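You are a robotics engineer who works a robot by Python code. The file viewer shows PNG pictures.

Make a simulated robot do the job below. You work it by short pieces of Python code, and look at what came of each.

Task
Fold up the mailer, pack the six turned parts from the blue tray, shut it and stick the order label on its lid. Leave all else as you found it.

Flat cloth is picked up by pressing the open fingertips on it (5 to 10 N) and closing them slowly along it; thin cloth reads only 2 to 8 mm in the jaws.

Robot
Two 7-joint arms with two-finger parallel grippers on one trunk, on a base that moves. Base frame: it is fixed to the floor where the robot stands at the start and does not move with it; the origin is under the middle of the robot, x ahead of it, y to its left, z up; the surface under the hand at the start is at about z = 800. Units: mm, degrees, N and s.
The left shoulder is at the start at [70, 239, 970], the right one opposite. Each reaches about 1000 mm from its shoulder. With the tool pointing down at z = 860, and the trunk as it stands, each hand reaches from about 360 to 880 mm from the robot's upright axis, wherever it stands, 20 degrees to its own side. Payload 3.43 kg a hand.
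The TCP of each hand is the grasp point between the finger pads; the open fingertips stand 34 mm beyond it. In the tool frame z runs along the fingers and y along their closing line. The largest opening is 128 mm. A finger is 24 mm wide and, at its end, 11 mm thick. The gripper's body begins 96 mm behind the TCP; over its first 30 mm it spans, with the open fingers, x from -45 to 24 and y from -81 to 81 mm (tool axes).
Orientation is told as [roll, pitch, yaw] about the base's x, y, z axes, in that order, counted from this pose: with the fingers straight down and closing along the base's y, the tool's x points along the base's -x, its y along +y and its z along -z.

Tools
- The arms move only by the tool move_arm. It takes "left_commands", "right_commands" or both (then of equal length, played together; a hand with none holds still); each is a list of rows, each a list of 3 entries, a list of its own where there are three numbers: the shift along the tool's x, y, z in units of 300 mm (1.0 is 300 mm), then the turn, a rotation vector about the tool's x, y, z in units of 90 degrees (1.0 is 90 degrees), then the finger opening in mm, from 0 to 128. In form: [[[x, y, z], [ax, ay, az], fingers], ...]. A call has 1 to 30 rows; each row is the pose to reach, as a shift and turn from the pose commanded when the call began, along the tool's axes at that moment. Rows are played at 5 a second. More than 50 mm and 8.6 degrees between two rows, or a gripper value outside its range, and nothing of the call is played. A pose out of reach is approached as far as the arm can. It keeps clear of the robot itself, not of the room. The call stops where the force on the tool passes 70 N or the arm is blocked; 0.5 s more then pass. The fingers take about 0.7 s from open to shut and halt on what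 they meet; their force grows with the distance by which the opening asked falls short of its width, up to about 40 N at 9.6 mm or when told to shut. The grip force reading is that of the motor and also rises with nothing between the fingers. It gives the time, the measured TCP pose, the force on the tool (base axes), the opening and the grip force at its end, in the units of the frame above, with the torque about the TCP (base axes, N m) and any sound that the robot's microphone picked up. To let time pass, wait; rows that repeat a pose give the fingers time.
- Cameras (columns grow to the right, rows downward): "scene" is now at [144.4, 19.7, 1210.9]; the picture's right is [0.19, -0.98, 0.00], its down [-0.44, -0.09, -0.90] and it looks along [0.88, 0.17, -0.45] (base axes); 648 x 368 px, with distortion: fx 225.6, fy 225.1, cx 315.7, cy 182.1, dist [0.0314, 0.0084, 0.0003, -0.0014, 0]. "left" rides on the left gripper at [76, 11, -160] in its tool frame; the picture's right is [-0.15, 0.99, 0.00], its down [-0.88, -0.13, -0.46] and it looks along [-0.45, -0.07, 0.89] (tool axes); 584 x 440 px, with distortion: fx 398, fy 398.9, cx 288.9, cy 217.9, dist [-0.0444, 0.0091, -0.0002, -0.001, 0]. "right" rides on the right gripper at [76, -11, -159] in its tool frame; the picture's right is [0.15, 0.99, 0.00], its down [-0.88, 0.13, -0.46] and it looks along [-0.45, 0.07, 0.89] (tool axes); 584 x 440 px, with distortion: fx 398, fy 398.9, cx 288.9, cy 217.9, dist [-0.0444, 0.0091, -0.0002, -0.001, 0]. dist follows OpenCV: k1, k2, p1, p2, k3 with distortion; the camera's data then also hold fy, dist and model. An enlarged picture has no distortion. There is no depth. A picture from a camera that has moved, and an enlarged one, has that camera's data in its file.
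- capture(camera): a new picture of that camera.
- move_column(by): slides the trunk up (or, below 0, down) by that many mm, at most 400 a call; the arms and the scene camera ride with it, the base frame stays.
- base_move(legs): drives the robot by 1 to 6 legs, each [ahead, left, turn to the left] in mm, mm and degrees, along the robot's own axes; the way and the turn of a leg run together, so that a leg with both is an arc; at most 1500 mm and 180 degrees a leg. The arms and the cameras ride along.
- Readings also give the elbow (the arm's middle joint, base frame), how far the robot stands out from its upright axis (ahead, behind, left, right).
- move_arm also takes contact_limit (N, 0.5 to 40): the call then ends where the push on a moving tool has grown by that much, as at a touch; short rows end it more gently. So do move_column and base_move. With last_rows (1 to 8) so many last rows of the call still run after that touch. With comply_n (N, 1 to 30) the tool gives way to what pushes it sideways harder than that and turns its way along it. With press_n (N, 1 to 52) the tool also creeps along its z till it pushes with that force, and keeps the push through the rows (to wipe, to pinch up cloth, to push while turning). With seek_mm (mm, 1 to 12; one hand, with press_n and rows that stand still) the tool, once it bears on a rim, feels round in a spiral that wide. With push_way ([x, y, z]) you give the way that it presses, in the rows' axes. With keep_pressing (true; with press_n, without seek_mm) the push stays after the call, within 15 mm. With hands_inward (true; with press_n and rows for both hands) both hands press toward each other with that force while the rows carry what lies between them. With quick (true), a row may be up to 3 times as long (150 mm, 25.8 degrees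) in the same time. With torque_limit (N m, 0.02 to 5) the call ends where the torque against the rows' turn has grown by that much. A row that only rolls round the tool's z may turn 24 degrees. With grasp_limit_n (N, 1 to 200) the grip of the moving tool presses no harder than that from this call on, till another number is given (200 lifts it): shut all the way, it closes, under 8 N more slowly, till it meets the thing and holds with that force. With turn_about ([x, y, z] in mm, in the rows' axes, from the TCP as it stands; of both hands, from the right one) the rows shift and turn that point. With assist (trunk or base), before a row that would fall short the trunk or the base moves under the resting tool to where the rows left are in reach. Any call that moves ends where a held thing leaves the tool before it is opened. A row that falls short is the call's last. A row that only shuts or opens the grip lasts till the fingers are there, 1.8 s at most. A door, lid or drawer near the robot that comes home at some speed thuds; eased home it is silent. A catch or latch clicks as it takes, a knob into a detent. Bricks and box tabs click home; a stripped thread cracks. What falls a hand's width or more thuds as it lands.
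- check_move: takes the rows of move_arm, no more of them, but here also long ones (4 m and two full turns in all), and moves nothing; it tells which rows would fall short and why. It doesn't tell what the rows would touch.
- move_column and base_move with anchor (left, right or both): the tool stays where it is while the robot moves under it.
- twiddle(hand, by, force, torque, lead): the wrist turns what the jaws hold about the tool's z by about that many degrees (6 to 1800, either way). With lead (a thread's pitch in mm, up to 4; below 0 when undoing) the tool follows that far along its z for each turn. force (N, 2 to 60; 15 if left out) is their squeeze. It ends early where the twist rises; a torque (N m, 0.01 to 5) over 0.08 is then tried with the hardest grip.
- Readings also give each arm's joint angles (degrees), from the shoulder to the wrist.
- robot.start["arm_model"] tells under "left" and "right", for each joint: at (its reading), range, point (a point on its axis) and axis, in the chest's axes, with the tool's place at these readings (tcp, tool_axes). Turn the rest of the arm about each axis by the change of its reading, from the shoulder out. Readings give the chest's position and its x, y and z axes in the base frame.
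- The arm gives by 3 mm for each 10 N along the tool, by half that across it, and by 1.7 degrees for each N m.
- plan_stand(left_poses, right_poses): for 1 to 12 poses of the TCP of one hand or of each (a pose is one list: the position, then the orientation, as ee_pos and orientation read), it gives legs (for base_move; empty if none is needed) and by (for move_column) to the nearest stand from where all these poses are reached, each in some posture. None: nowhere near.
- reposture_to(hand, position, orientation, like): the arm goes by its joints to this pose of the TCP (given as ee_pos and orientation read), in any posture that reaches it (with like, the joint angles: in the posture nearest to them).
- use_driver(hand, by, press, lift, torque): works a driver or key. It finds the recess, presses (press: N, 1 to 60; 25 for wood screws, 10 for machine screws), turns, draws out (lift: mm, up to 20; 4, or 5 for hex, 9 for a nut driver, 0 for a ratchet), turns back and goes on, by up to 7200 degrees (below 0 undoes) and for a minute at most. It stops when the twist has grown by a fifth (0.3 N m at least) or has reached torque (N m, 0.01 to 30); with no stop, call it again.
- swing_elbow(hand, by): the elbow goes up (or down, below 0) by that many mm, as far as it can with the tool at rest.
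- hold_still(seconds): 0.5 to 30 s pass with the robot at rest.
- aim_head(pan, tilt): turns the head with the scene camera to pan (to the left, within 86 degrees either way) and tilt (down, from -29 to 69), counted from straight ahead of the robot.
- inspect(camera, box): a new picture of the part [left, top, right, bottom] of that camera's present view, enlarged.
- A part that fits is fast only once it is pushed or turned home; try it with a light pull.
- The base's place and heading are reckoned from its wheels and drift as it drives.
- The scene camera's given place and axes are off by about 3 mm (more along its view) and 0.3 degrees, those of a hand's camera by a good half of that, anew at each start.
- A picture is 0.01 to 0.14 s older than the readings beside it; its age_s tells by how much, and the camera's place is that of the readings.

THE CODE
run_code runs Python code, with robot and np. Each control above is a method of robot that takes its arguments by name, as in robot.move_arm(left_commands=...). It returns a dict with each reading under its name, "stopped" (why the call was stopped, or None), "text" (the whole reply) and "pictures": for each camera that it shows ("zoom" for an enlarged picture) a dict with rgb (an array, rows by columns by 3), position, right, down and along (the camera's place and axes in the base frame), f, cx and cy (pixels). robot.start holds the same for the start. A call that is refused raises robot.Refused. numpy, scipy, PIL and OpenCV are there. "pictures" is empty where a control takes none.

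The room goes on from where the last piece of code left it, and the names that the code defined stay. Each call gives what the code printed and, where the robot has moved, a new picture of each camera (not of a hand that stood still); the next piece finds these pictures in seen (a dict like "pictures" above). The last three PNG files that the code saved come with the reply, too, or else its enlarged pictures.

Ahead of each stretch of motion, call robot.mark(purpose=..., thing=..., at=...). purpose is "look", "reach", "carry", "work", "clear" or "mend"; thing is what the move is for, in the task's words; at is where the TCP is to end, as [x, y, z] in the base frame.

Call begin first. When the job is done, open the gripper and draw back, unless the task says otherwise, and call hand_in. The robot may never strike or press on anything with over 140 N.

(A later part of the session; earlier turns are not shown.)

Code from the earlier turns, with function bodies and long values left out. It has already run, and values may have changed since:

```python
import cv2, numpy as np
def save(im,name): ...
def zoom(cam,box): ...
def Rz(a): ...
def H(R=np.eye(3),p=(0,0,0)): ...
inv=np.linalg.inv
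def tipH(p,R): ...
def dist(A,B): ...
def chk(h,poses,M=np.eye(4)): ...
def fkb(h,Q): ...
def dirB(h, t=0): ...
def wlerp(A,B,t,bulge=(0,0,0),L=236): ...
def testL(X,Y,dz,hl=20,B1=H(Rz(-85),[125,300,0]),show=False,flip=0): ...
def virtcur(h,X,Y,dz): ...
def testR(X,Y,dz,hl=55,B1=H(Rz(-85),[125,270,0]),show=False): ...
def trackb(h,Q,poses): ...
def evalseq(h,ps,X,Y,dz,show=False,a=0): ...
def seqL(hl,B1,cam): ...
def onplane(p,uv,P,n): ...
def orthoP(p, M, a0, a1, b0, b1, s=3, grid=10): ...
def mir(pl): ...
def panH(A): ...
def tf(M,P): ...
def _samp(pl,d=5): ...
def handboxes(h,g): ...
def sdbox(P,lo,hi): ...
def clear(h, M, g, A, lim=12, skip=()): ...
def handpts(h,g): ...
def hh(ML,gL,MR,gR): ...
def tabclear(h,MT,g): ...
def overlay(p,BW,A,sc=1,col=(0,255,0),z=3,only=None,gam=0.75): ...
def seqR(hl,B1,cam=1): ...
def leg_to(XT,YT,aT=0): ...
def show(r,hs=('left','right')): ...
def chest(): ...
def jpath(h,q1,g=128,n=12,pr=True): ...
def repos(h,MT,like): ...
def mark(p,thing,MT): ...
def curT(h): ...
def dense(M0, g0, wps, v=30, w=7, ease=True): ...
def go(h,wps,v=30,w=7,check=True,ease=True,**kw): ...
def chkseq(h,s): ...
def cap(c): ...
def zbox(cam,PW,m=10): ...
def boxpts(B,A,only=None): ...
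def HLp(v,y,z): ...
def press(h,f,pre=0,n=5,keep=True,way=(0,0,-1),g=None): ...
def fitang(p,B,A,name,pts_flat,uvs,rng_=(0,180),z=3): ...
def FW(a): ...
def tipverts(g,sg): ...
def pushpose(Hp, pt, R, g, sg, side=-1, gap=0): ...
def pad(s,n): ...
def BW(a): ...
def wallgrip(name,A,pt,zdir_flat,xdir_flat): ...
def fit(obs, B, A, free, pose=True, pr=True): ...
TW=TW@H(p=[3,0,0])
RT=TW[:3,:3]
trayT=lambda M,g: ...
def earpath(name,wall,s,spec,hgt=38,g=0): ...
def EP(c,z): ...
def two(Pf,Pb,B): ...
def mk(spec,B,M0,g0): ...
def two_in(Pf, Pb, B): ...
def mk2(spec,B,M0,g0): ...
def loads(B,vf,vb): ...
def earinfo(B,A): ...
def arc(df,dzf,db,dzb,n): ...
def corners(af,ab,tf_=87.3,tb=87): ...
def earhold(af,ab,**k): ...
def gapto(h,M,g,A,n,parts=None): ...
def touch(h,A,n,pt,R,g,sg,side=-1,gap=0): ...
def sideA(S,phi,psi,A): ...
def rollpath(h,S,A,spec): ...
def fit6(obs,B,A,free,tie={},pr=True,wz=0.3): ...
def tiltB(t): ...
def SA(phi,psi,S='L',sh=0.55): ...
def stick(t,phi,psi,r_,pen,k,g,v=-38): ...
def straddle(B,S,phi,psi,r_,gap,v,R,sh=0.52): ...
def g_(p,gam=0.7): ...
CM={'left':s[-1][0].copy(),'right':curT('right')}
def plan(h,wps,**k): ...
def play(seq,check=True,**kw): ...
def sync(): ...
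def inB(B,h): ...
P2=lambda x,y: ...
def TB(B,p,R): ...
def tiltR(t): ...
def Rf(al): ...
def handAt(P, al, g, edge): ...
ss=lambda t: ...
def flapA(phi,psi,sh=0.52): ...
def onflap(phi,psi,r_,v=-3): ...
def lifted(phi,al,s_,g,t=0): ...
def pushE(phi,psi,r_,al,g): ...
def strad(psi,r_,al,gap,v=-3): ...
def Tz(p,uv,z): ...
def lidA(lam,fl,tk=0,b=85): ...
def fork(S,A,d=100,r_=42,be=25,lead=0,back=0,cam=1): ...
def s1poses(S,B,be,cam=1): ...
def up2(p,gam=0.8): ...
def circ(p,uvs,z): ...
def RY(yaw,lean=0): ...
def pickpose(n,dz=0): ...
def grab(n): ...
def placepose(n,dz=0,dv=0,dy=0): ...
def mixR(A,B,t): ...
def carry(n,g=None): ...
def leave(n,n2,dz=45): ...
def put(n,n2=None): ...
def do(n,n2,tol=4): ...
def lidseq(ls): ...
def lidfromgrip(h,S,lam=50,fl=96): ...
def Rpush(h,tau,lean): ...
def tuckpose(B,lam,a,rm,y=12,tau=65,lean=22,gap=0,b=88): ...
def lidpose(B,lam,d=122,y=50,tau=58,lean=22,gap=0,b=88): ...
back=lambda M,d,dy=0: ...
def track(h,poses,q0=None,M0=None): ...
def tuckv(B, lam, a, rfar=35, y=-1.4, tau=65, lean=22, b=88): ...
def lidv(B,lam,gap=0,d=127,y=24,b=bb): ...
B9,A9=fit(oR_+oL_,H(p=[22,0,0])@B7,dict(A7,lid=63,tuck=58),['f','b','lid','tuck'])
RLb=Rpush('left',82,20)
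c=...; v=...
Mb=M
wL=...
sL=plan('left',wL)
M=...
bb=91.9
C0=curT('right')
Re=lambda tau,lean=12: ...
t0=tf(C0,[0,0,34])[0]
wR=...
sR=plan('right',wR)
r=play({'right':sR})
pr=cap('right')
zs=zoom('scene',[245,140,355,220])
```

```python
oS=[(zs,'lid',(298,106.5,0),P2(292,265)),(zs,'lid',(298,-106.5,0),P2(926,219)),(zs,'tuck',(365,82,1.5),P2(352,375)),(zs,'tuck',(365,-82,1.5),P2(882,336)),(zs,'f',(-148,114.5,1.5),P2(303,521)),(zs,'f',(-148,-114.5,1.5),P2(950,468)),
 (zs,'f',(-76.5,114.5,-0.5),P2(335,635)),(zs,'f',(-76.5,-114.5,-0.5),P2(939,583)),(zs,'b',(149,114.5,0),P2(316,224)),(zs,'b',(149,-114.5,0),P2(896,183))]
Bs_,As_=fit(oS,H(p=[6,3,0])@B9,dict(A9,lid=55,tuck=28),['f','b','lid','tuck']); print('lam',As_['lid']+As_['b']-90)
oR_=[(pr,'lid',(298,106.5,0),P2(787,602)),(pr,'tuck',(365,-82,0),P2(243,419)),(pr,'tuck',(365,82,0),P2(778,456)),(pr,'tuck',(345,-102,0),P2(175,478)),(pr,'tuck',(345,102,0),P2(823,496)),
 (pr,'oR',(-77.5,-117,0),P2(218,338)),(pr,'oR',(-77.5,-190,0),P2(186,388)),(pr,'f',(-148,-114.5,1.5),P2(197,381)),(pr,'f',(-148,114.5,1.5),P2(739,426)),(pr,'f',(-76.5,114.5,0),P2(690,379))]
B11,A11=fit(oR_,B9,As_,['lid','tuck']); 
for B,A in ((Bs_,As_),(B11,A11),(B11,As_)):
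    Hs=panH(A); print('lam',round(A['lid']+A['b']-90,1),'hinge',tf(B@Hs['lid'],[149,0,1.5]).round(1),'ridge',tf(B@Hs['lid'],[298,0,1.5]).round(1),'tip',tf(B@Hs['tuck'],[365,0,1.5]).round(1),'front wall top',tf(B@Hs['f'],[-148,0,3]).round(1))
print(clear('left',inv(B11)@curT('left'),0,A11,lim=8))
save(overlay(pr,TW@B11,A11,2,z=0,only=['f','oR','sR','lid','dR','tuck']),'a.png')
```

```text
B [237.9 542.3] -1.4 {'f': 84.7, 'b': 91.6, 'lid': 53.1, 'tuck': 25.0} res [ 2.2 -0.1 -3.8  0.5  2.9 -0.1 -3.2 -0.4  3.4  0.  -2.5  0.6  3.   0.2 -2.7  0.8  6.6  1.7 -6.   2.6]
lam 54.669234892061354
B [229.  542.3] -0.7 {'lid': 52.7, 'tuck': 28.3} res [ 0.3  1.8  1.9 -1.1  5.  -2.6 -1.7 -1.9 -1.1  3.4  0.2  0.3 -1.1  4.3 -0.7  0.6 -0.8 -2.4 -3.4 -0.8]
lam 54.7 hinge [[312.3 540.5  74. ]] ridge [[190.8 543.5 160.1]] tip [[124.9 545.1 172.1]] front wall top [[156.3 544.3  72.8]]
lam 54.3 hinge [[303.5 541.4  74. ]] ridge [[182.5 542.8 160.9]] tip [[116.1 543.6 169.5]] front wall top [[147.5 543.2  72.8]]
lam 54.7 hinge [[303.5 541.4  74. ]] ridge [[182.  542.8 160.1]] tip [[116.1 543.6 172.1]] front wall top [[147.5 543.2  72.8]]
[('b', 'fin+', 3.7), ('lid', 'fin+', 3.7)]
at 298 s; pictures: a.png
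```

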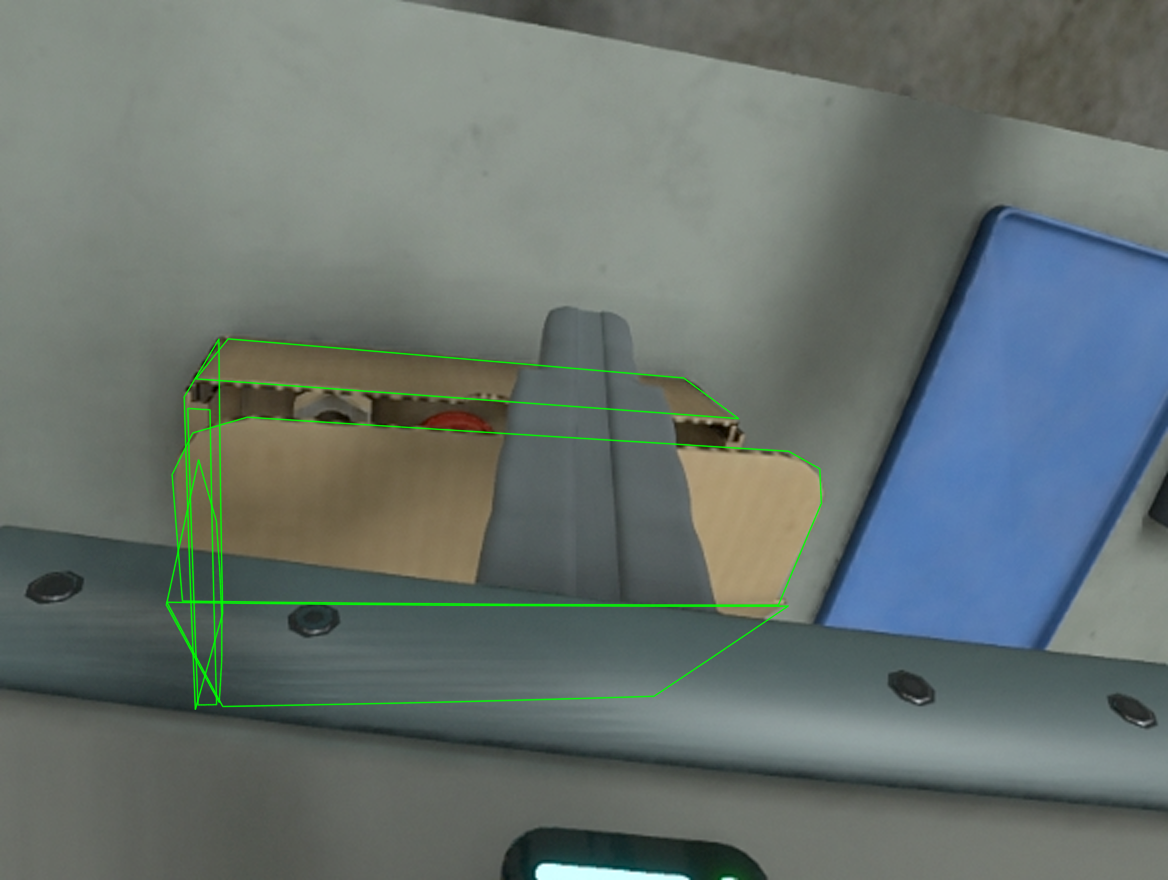

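```python
B12=H(Rz(-1),[230.5,542.3,0]); bb=91.6; A12=lambda l,a: dict(lidA(l,89,a,b=bb),f=85)
def edgepose(B,l,a,tau,s_=10,gap=0,lean=10,y=-2):
    R=Re(tau,lean); Hp=B@panH(A12(l,a))['tuck']; n=-R[:,0]
    E=tf(Hp,[[365,y,0],[365,y,3]]); E=E[np.argmin(E@n)]
    return tipH(E-n*(12+gap)+s_*R[:,2],R)
spec=[(54.5,26.5,103,8),(54.5,26.5,104,0),(54.5,33,104,0),(54.5,42,103,0),(54.6,52,101,0),(54.8,62,98,0),(55,72,95,0),(55.3,82,91,0),(55.6,92,87,0),(56,101,83,0),(56,106,81,0),(56,108.5,80,0)]
sR=[(edgepose(B12,l,a,t,gap=g),0) for l,a,t,g in spec]; sR=[(H(p=[-3,0,14])@edgepose(B12,54.5,26.5,99,gap=10),0)]+sR
for (M,g),sp in zip(sR,[spec[0]]+spec): print(tf(M,[0,0,34])[0].round(),hh(curT('left'),0,M,0),clear('right',inv(B12)@M,0,A12(*sp[:2]),lim=10))
print(chk('right',[m for m,g in sR],TW))
```

```text
[ 91. 543. 177.] 69 []
[ 96. 543. 167.] 50 [('tuck', 'tip-', 6.0)]
[104. 543. 166.] 43 [('tuck', 'tip-', -1.9)]
[103. 543. 158.] 36 [('tuck', 'tip-', -1.8)]
[103. 544. 147.] 29 [('tuck', 'tip-', -1.5)]
[105. 544. 135.] 24 [('tuck', 'tip-', -1.3)]
[109. 544. 123.] 23 [('tuck', 'tip-', -1.0)]
[116. 544. 112.] 23 [('tuck', 'tip-', -0.8)]
[124. 544. 101.] 25 [('tuck', 'tip-', -0.6)]
[133. 544.  92.] 25 [('tuck', 'tip-', -0.4)]
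[143. 544.  85.] 25 [('f', 'tip-', 9.3), ('tuck', 'tip+', -0.2)]
[149. 544.  82.] 24 [('f', 'tip-', 6.0), ('tuck', 'tip+', -0.3)]
[152. 544.  81.] 23 [('f', 'tip-', 4.4), ('tuck', 'tip+', -0.3)]
every row is in reach
at 298 s; pictures: scene
```

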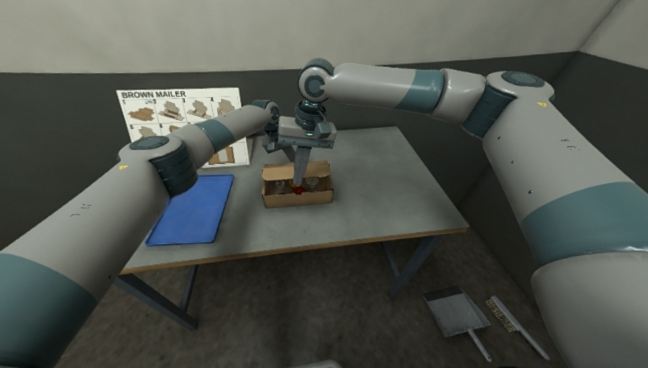

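```python
mark('work','tuck flap of the lid',sR[-1][0]); r=play({'right':sR[:7]}); show(r); save(up2(r['pictures']['right']) if 'right' in r['pictures'] else up2(cap('right')),'c.png')
F=RT.T@np.array(r['right_ft_force'])
if not r['stopped'] and 1.5<-F[0]<8:
    r=play({'right':sR[7:]}); show(r)
pr=cap('right'); zs=zoom('scene',[245,140,355,220]); save(up2(zs),'b.png'); save(overlay(pr,TW@B12,A12(56,108.5),2,z=0,only=['f','oR','sR','lid','dR','tuck']),'a.png')
```

```text
t 300.3 stopped: None
left tipT [325.4 528.6  42.9] z [0.13, -0.34, -0.93] F [ 2.8 -0.2 -0.2] Tq [-0.01, -0.01, -0.01] open 0.0 grip 31.1 q [80.0, 3.0, -90.0, 39.0, 96.0, -64.0, 33.0]
right tipT [106.5 545.  122.2] z [-0.14, 0.17, -0.97] F [-4.9 -0.5  1.9] Tq [0.01, -0.04, -0.01] open 0.0 grip 30.2 q [87.0, 22.0, -91.0, 91.0, 98.0, -82.0, 67.0]
  > right joints allow a turn about the tool's z of: [130.0, -230.0]
t 302.0 stopped: None
left tipT [325.5 528.6  42.9] z [0.13, -0.34, -0.93] F [1.2 0.3 0.3] Tq [-0.01, -0.04, 0.01] open 0.0 grip 30.9 q [80.0, 3.0, -90.0, 39.0, 96.0, -64.0, 33.0]
right tipT [149.7 544.1  81.5] z [0.17, 0.17, -0.97] F [-2.7  1.   0.4] Tq [0.01, -0.01, 0.03] open 0.0 grip 30.3 q [85.0, 24.0, -95.0, 99.0, 76.0, -72.0, 78.0]
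  > right joints allow a turn about the tool's z of: [100.0, -250.0]
at 302 s; pictures: scene, right, c.png, b.png, a.png
```

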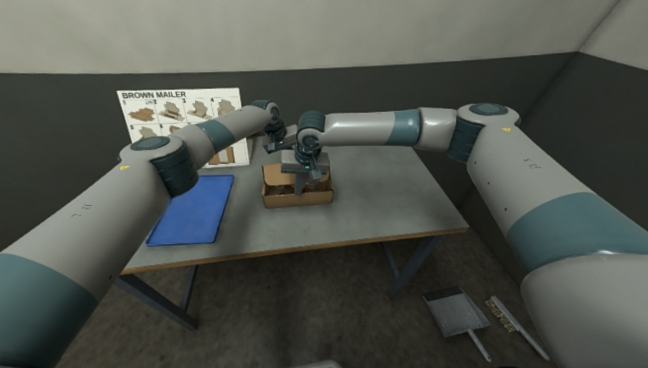

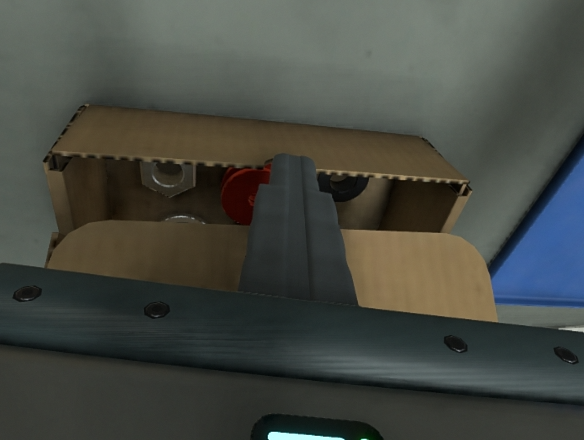

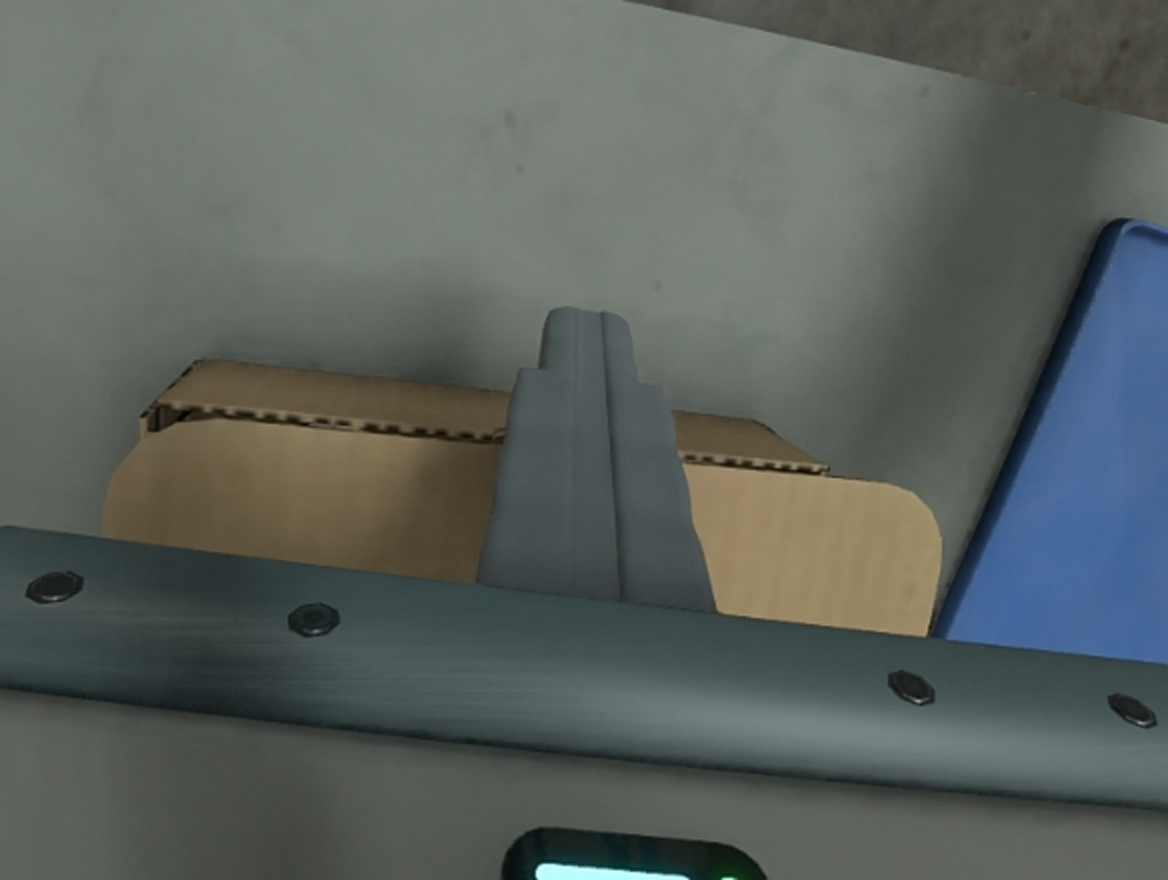

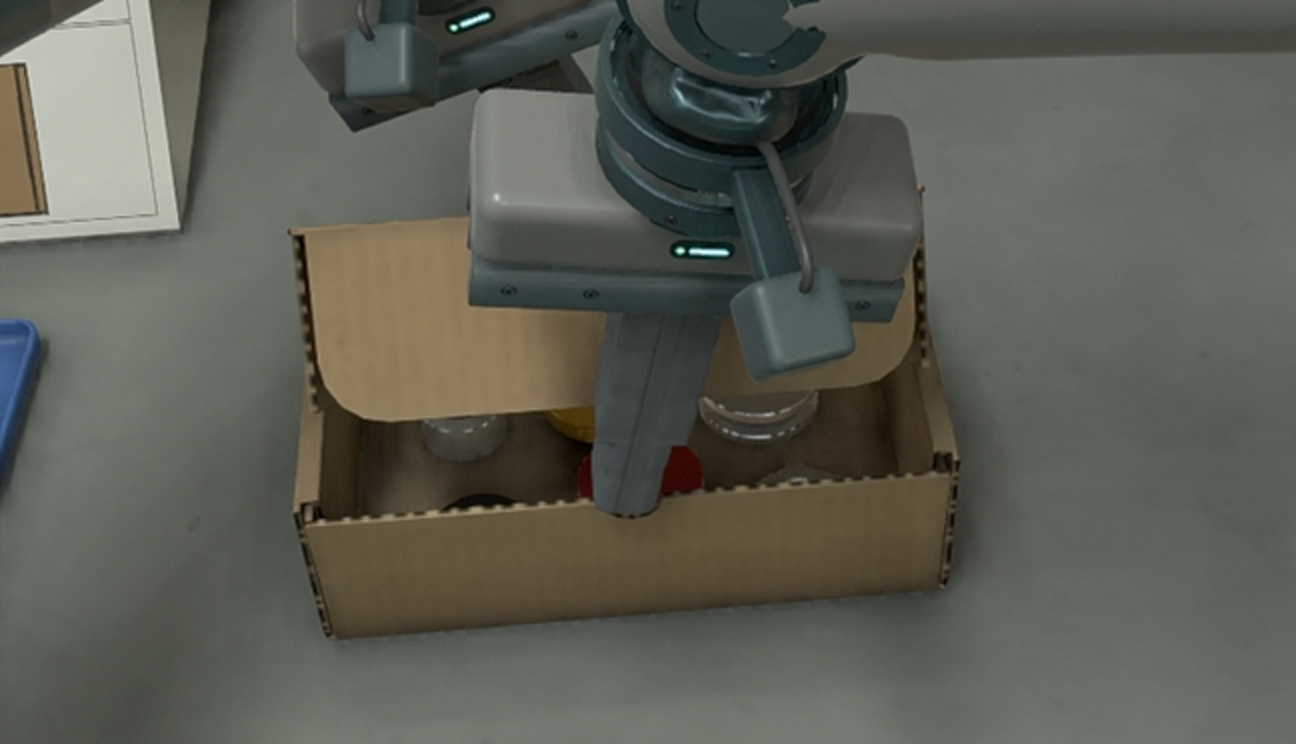

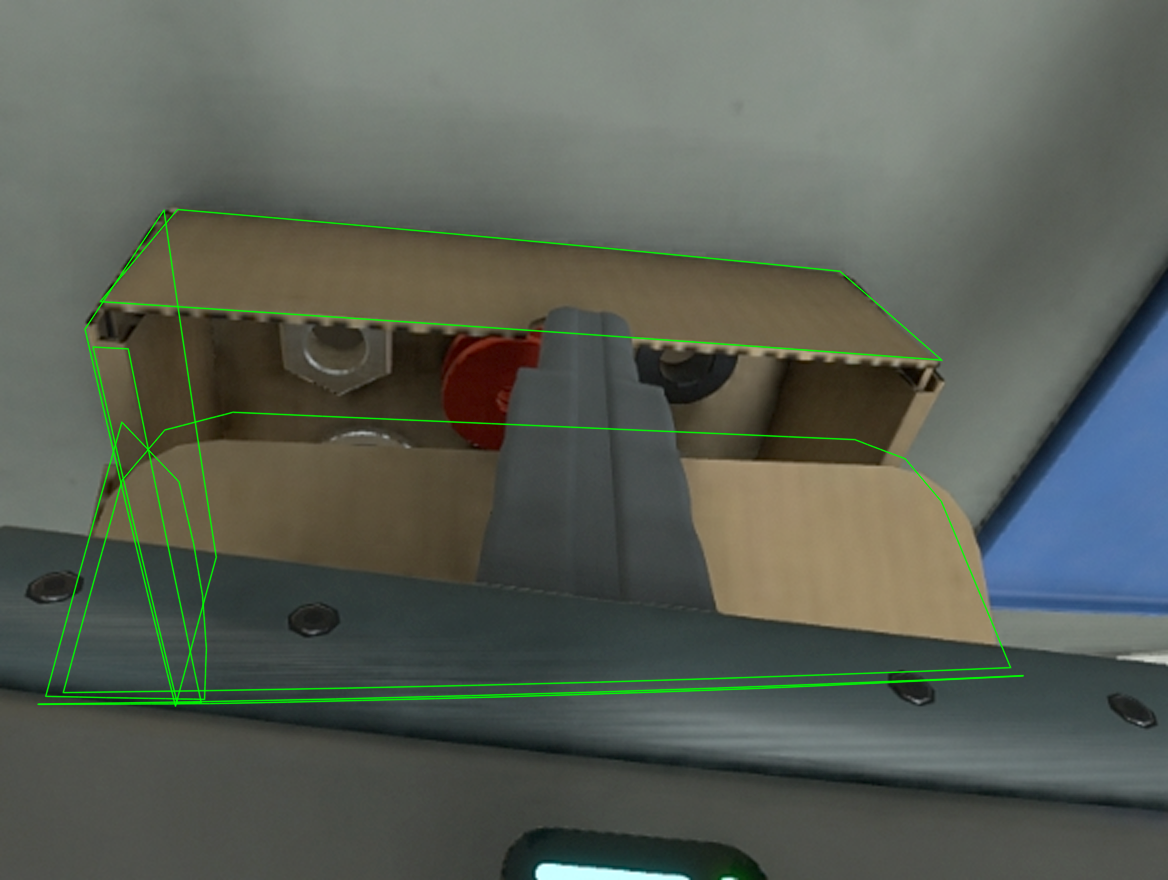

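```python
oS=[(zs,'lid',(298,106.5,0),P2(289,231)),(zs,'tuck',(365,82,0),P2(385,421)),(zs,'tuck',(365,-82,0),P2(855,385)),(zs,'f',(-148,114.5,1.5),P2(303,524)),(zs,'f',(-148,-114.5,1.5),P2(950,472)),
 (zs,'f',(-76.5,114.5,-0.5),P2(335,638)),(zs,'f',(-76.5,-114.5,-0.5),P2(939,587)),(zs,'dL',(269,170,1.5),P2(315,408))]
Bs_,As_=fit(oS,Bs_,A12(51,104),['lid','tuck']); Hs=panH(As_); print('lam',As_['lid']+bb-90,'tip',tf(B12@Hs['tuck'],[365,0,0]).round(1))
lam0=As_['lid']+bb-90
def lidv(B,lam,gap=0,d=125,y=42,tau=95,lean=20):
    R=Rpush('left',tau,lean); Hp=B@panH(A12(lam,100))['lid']; V=tipverts(0,0)@R.T; V=V[np.argmin(V@-Hp[:3,2])] if lam<0 else V[3]
    return H(R,tf(Hp,[149+d,y,-gap])[0]-V)
Lp_=lidv(B12,lam0,8); C=CM['left']
wL=[(H(p=[8,0,12])@C,0,14),(H(p=[10,6,62])@C,0,32),(tipH([285,565,150],mixR(C,Lp_,0.6)),0,36),(H(p=[14,0,14])@Lp_,0,34),(Lp_,0,16)]
sL=plan('left',wL)
for M,g in sL: print(tf(M,[0,0,34])[0].round(),hh(M,0,curT('right'),0),clear('left',inv(B12)@M,0,As_,lim=8))
for l in (52,58,64,70,76,83,90): M=lidv(B12,l); print(l,tf(M,[0,0,34])[0].round(),hh(M,0,curT('right'),0),clear('left',inv(B12)@M,0,A12(l,104),lim=3))
print(chk('left',[m for m,g in sL]+[lidv(B12,l) for l in (60,75,90)],TW))
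```

```text
B [237.2 543.1] -1.5 {'lid': 47.7, 'tuck': 97.1} res [ 1.2 -1.3 -0.5 -0.1  0.  -0.2  2.7  0.  -3.6  0.4  2.3  0.4 -3.6  0.8  1.2  1.9]
lam 49.345427440987976 tip [[153.7 543.6 116. ]]
[329. 529.  47.] 30 [('b', 'tip+', 6.6), ('lid', 'tip+', 6.6)]
[334. 531.  65.] 37 []
[335. 534.  94.] 43 []
[321. 544. 118.] 44 []
[298. 558. 139.] 57 []
[273. 568. 158.] 78 []
[246. 573. 177.] 66 []
[234. 574. 170.] 54 []
[229. 574. 165.] 50 [('lid', 'tip+', 7.6)]
52 [220. 574. 155.] 42 [('lid', 'tip+', 0.0)]
58 [212. 575. 144.] 36 [('lid', 'tip+', 0.1)]
64 [205. 575. 133.] 29 [('lid', 'tip+', 0.1)]
70 [200. 575. 121.] 22 [('lid', 'tip+', 0.1)]
76 [196. 575. 108.] 15 [('lid', 'tip+', 0.2)]
83 [193. 575.  93.] 10 [('lid', 'tip+', 0.2)]
90 [192. 575.  78.] 8 [('lid', 'tip+', -0.5)]
every row is in reach
at 302 s; pictures: scene
```

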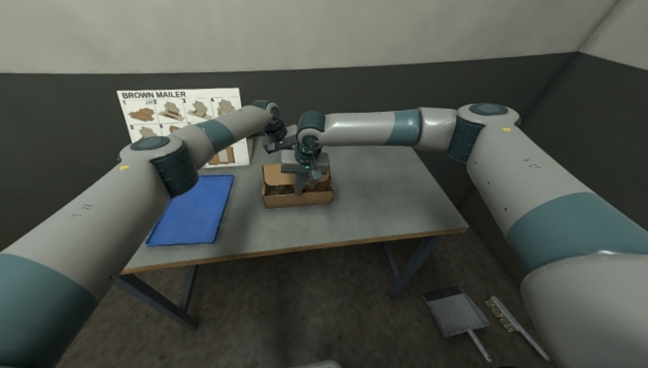

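```python
mark('reach','lid of the mailer',Lp_); sL2=[(lidv(B12,l,g),0) for l,g in [(49.5,1.5),(52,1),(55,1),(58,1),(60,1)]]
r=play({'left':sL}); show(r)
if not r['stopped']:
    mark('work','lid of the mailer',sL2[-1][0]); r=play({'left':sL2}); show(r)
pr=cap('right'); pl=cap('left'); zs=zoom('scene',[245,140,355,220]); save(up2(zs),'b.png'); save(overlay(pr,TW@B12,A12(60,108),2,z=0,only=['f','oR','sR','lid','dR','tuck']),'a.png'); save(overlay(pl,TW@B12,A12(60,108),2,z=0,only=['f','oL','sL','lid','dL','tuck']),'c.png')
```

```text
t 304.4 stopped: None
left tipT [227.8 572.3 168.9] z [-0.09, -0.34, -0.94] F [-0.2  0.5 -0.4] Tq [-0.04, 0.0, 0.02] open 0.0 grip 30.6 q [89.0, 16.0, -88.0, 64.0, 105.0, -80.0, 46.0]
right tipT [151.1 544.7  80.7] z [0.18, 0.17, -0.97] F [-2.2 -1.   0.5] Tq [0.03, -0.02, 0.04] open 0.0 grip 31.2 q [85.0, 24.0, -96.0, 99.0, 77.0, -71.0, 78.0]
  > left joints allow a turn about the tool's z of: [210.0, -130.0]
t 306.0 stopped: None
left tipT [217.  578.  152.3] z [-0.06, -0.34, -0.94] F [16.6  5.8 17.5] Tq [0.09, -0.32, 0.09] open 0.0 grip 30.6 q [88.0, 18.0, -88.0, 70.0, 103.0, -77.0, 49.0]
right tipT [145.4 542.3  72.9] z [0.16, 0.16, -0.97] F [-16.6  -8.  -13.6] Tq [-0.01, -0.0, -0.04] open 0.0 grip 30.2 q [85.0, 24.0, -96.0, 99.0, 77.0, -71.0, 78.0]
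  > left joints allow a turn about the tool's z of: [220.0, -150.0]
at 306 s; pictures: scene, right, left, b.png, a.png, c.png
```

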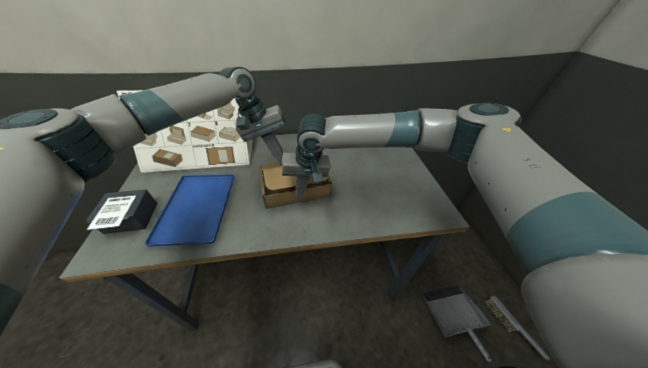

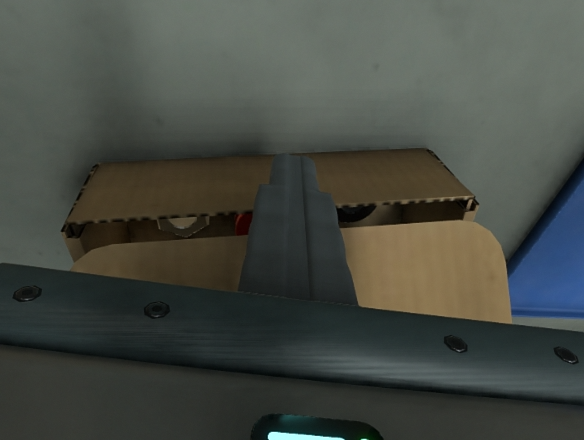

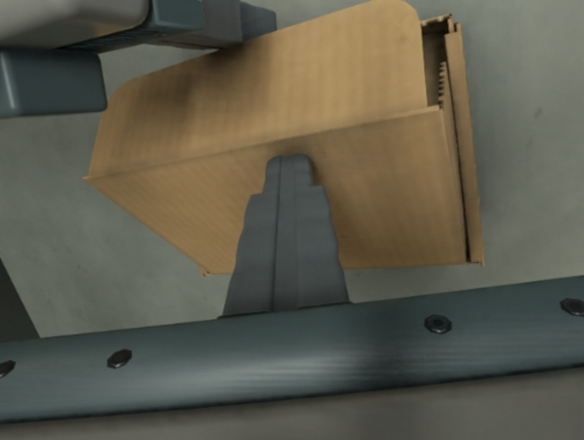

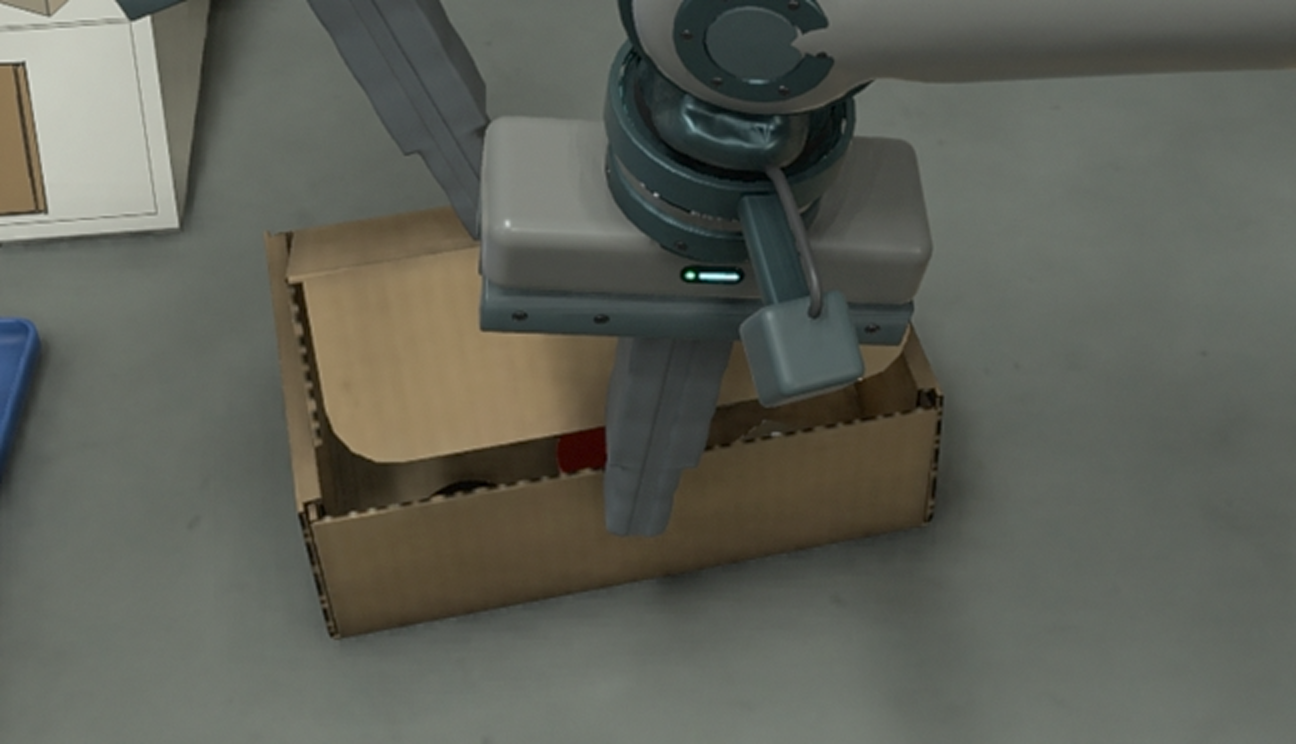

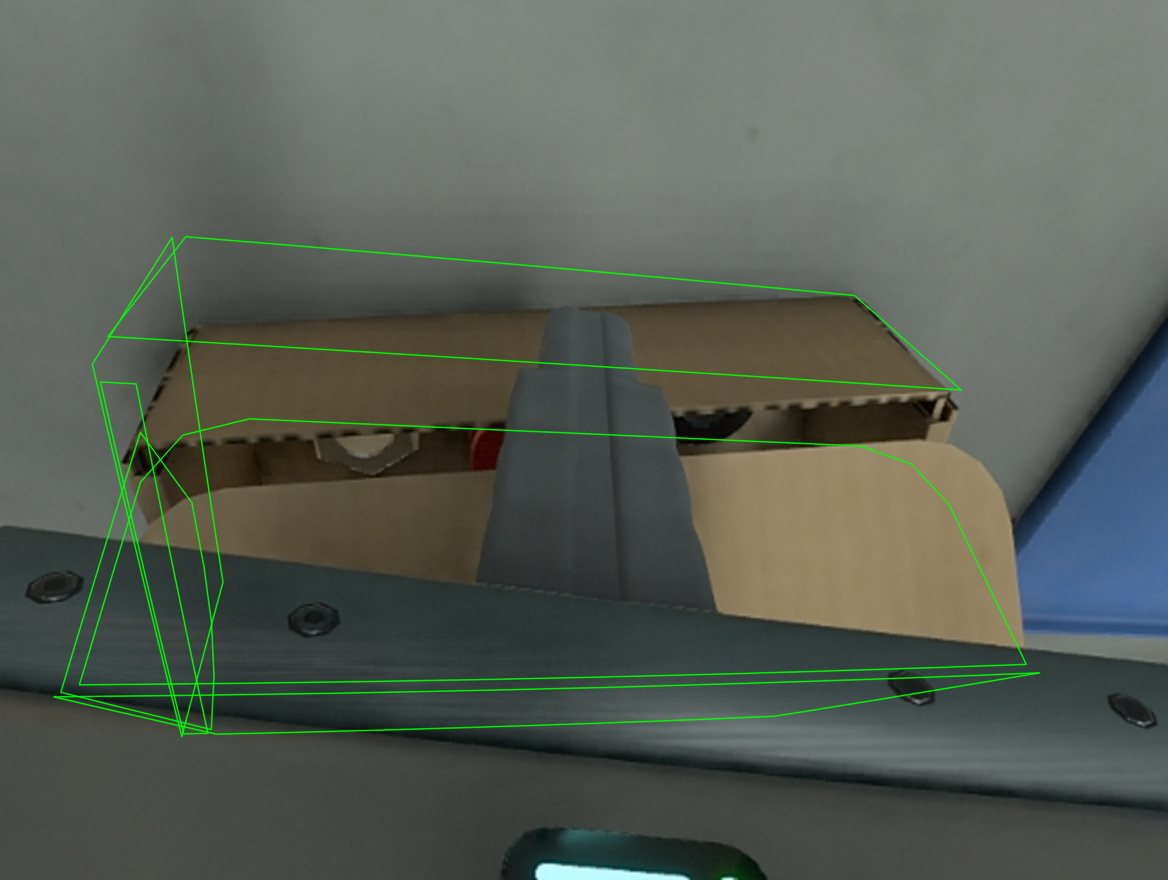

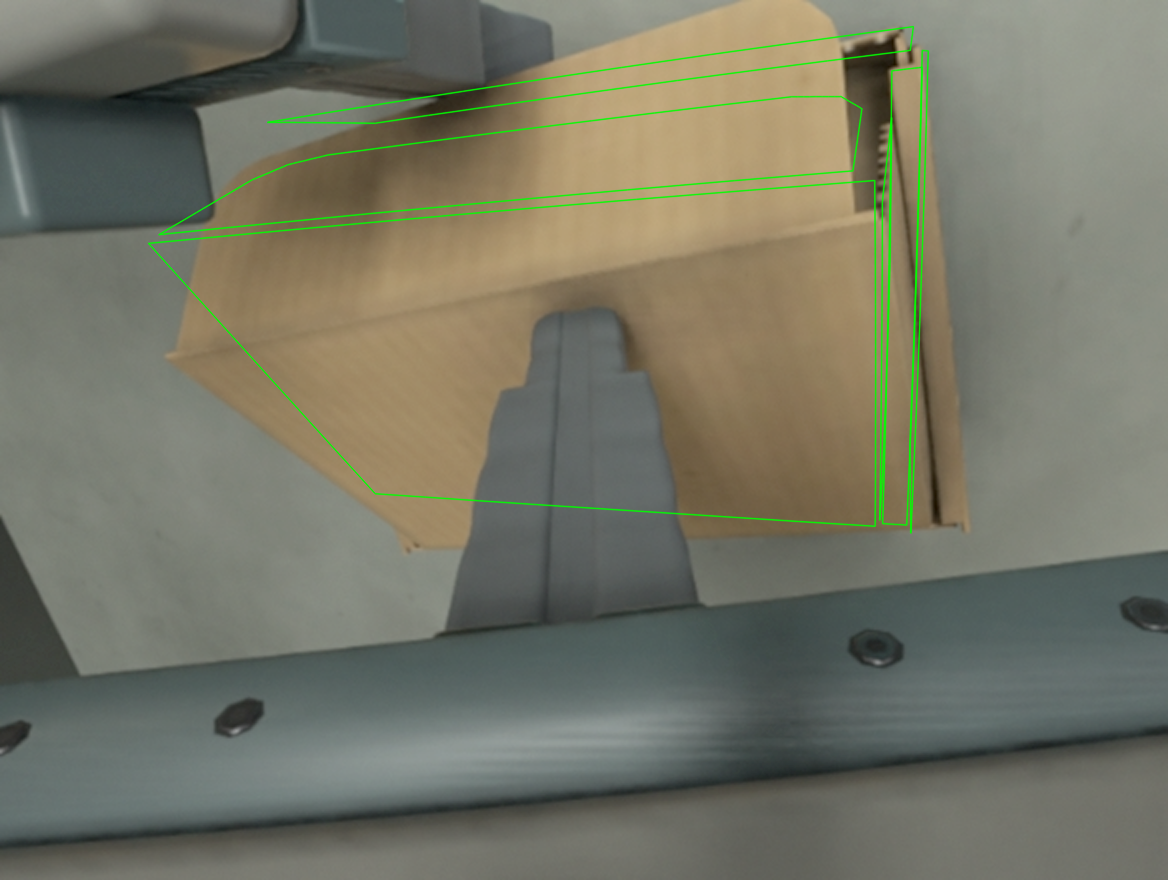

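```python
oR_=[(pr,'oR',(-77.5,-117,0),P2(188,330)),(pr,'oL',(-77.5,117,0),P2(860,297)),(pr,'f',(-148,-114.5,1.5),P2(133,446)),(pr,'f',(-148,114.5,1.5),P2(950,395)),(pr,'tuck',(365,-82,0),P2(222,490)),(pr,'tuck',(365,82,0),P2(945,443))]
oL_=[(pl,'lid',(298,106.5,0),P2(886,212)),(pl,'lid',(298,-106.5,0),P2(165,355)),(pl,'b',(149,-114.5,0),P2(407,552)),(pl,'oL',(77.5,190,0),P2(968,531)),(pl,'f',(-148,114.5,1.5),P2(903,33))]
B13,A13=fit(oR_+oL_,H(p=[15,0,0])@B12@H(Rz(8)),A12(54,80),['b','lid','tuck']); Hs=panH(A13)
print('lam',A13['lid']+A13['b']-90,'ridge',tf(B13@Hs['lid'],[298,0,1.5]).round(1),'tip',tf(B13@Hs['tuck'],[365,0,1.5]).round(1),'front wall top',tf(B13@Hs['f'],[-148,0,3]).round(1))
print(clear('right',inv(B13)@curT('right'),0,A13,lim=15))
for h in CM: print(h,(CM[h][:3,3]-curT(h)[:3,3]).round(1))
```

```text
B [245.7 552.6] 6.6 {'b': 94.1, 'lid': 50.9, 'tuck': 79.4} res [ 0.3 -2.1  0.8  0.1 -0.  -0.5  1.9  0.2 -4.7  0.7 -3.2 -0.6  1.1  0.7  1.2  0.1  3.3 -3.5  1.8  1.1  2.2  1.1]
lam 55.007540903935364 ridge [[195.3 546.8 159.3]] tip [[147.7 541.3 112.4]] front wall top [[165.  543.3  72.9]]
[('f', 'tip+', 5.0), ('tuck', 'tip+', -5.0)]
left [ -6.   -3.4 -11.1]
right [6.2 1.  8.4]
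at 306 s; pictures: none, as the robot has not moved
```

```python
Rb6=Rz(6.6); CLm=curT('left'); CRm=curT('right')
Mb=B13@tipH([93,-10,42],RLb)
wL=[(H(p=[2,1,4])@CLm,0,9),(H(p=[14,2,20])@CLm,0,16),(tipH([305,570,140],mixR(CLm,Mb,0.6)),0,36),(H(p=[20,2,55])@Mb,0,34),(H(p=[14,1.5,6])@Mb,0,24)]
Rface=lambda B,tau=78,lean=9: B[:3,:3]@Rpush('right',tau,lean)
tR=tf(CRm,[0,0,34])[0]
wR=[(H(p=[-2,0,6])@CRm,0,5),(H(p=[-16,-2,20])@CRm,0,14),(H(p=[-36,-4,48])@CRm,0,18),(tipH([100,537,160],Rface(B13)),0,24),(tipH([122,539,182],Rface(B13)),0,22)]
sL=plan('left',wL); sR=plan('right',wR); n=max(len(sL),len(sR)); print(len(sL),len(sR),[hh(a[0],0,b[0],0) for a,b in zip(pad(sL,n),pad(sR,n))])
mark('mend','tuck flap of the lid',sR[-1][0]); r=play({'left':sL,'right':sR}); show(r)
pr=cap('right'); pl=cap('left'); zs=zoom('scene',[245,140,355,220]); save(up2(zs),'b.png'); save(up2(pr),'a.png'); save(up2(pl),'c.png')
```

```text
11 10 [35, 41, 54, 74, 68, 72, 85, 105, 97, 102, 99]
t 309.6 stopped: None
left tipT [353.1 554.5  50.2] z [0.18, -0.32, -0.93] F [0.7 0.2 0.3] Tq [0.01, 0.03, -0.02] open 0.0 grip 31.1 q [80.0, 2.0, -88.0, 34.0, 95.0, -64.0, 36.0]
right tipT [121.  539.7 182. ] z [0.19, 0.18, -0.97] F [-0.5 -0.4  0.4] Tq [-0.04, 0.04, 0.0] open 0.0 grip 30.3 q [93.0, 27.0, -91.0, 107.0, 82.0, -78.0, 76.0]
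  > left joints allow a turn about the tool's z of: [200.0, -130.0]
  > right joints allow a turn about the tool's z of: [100.0, -240.0]
at 310 s; pictures: scene, right, left, b.png, a.png, c.png
```

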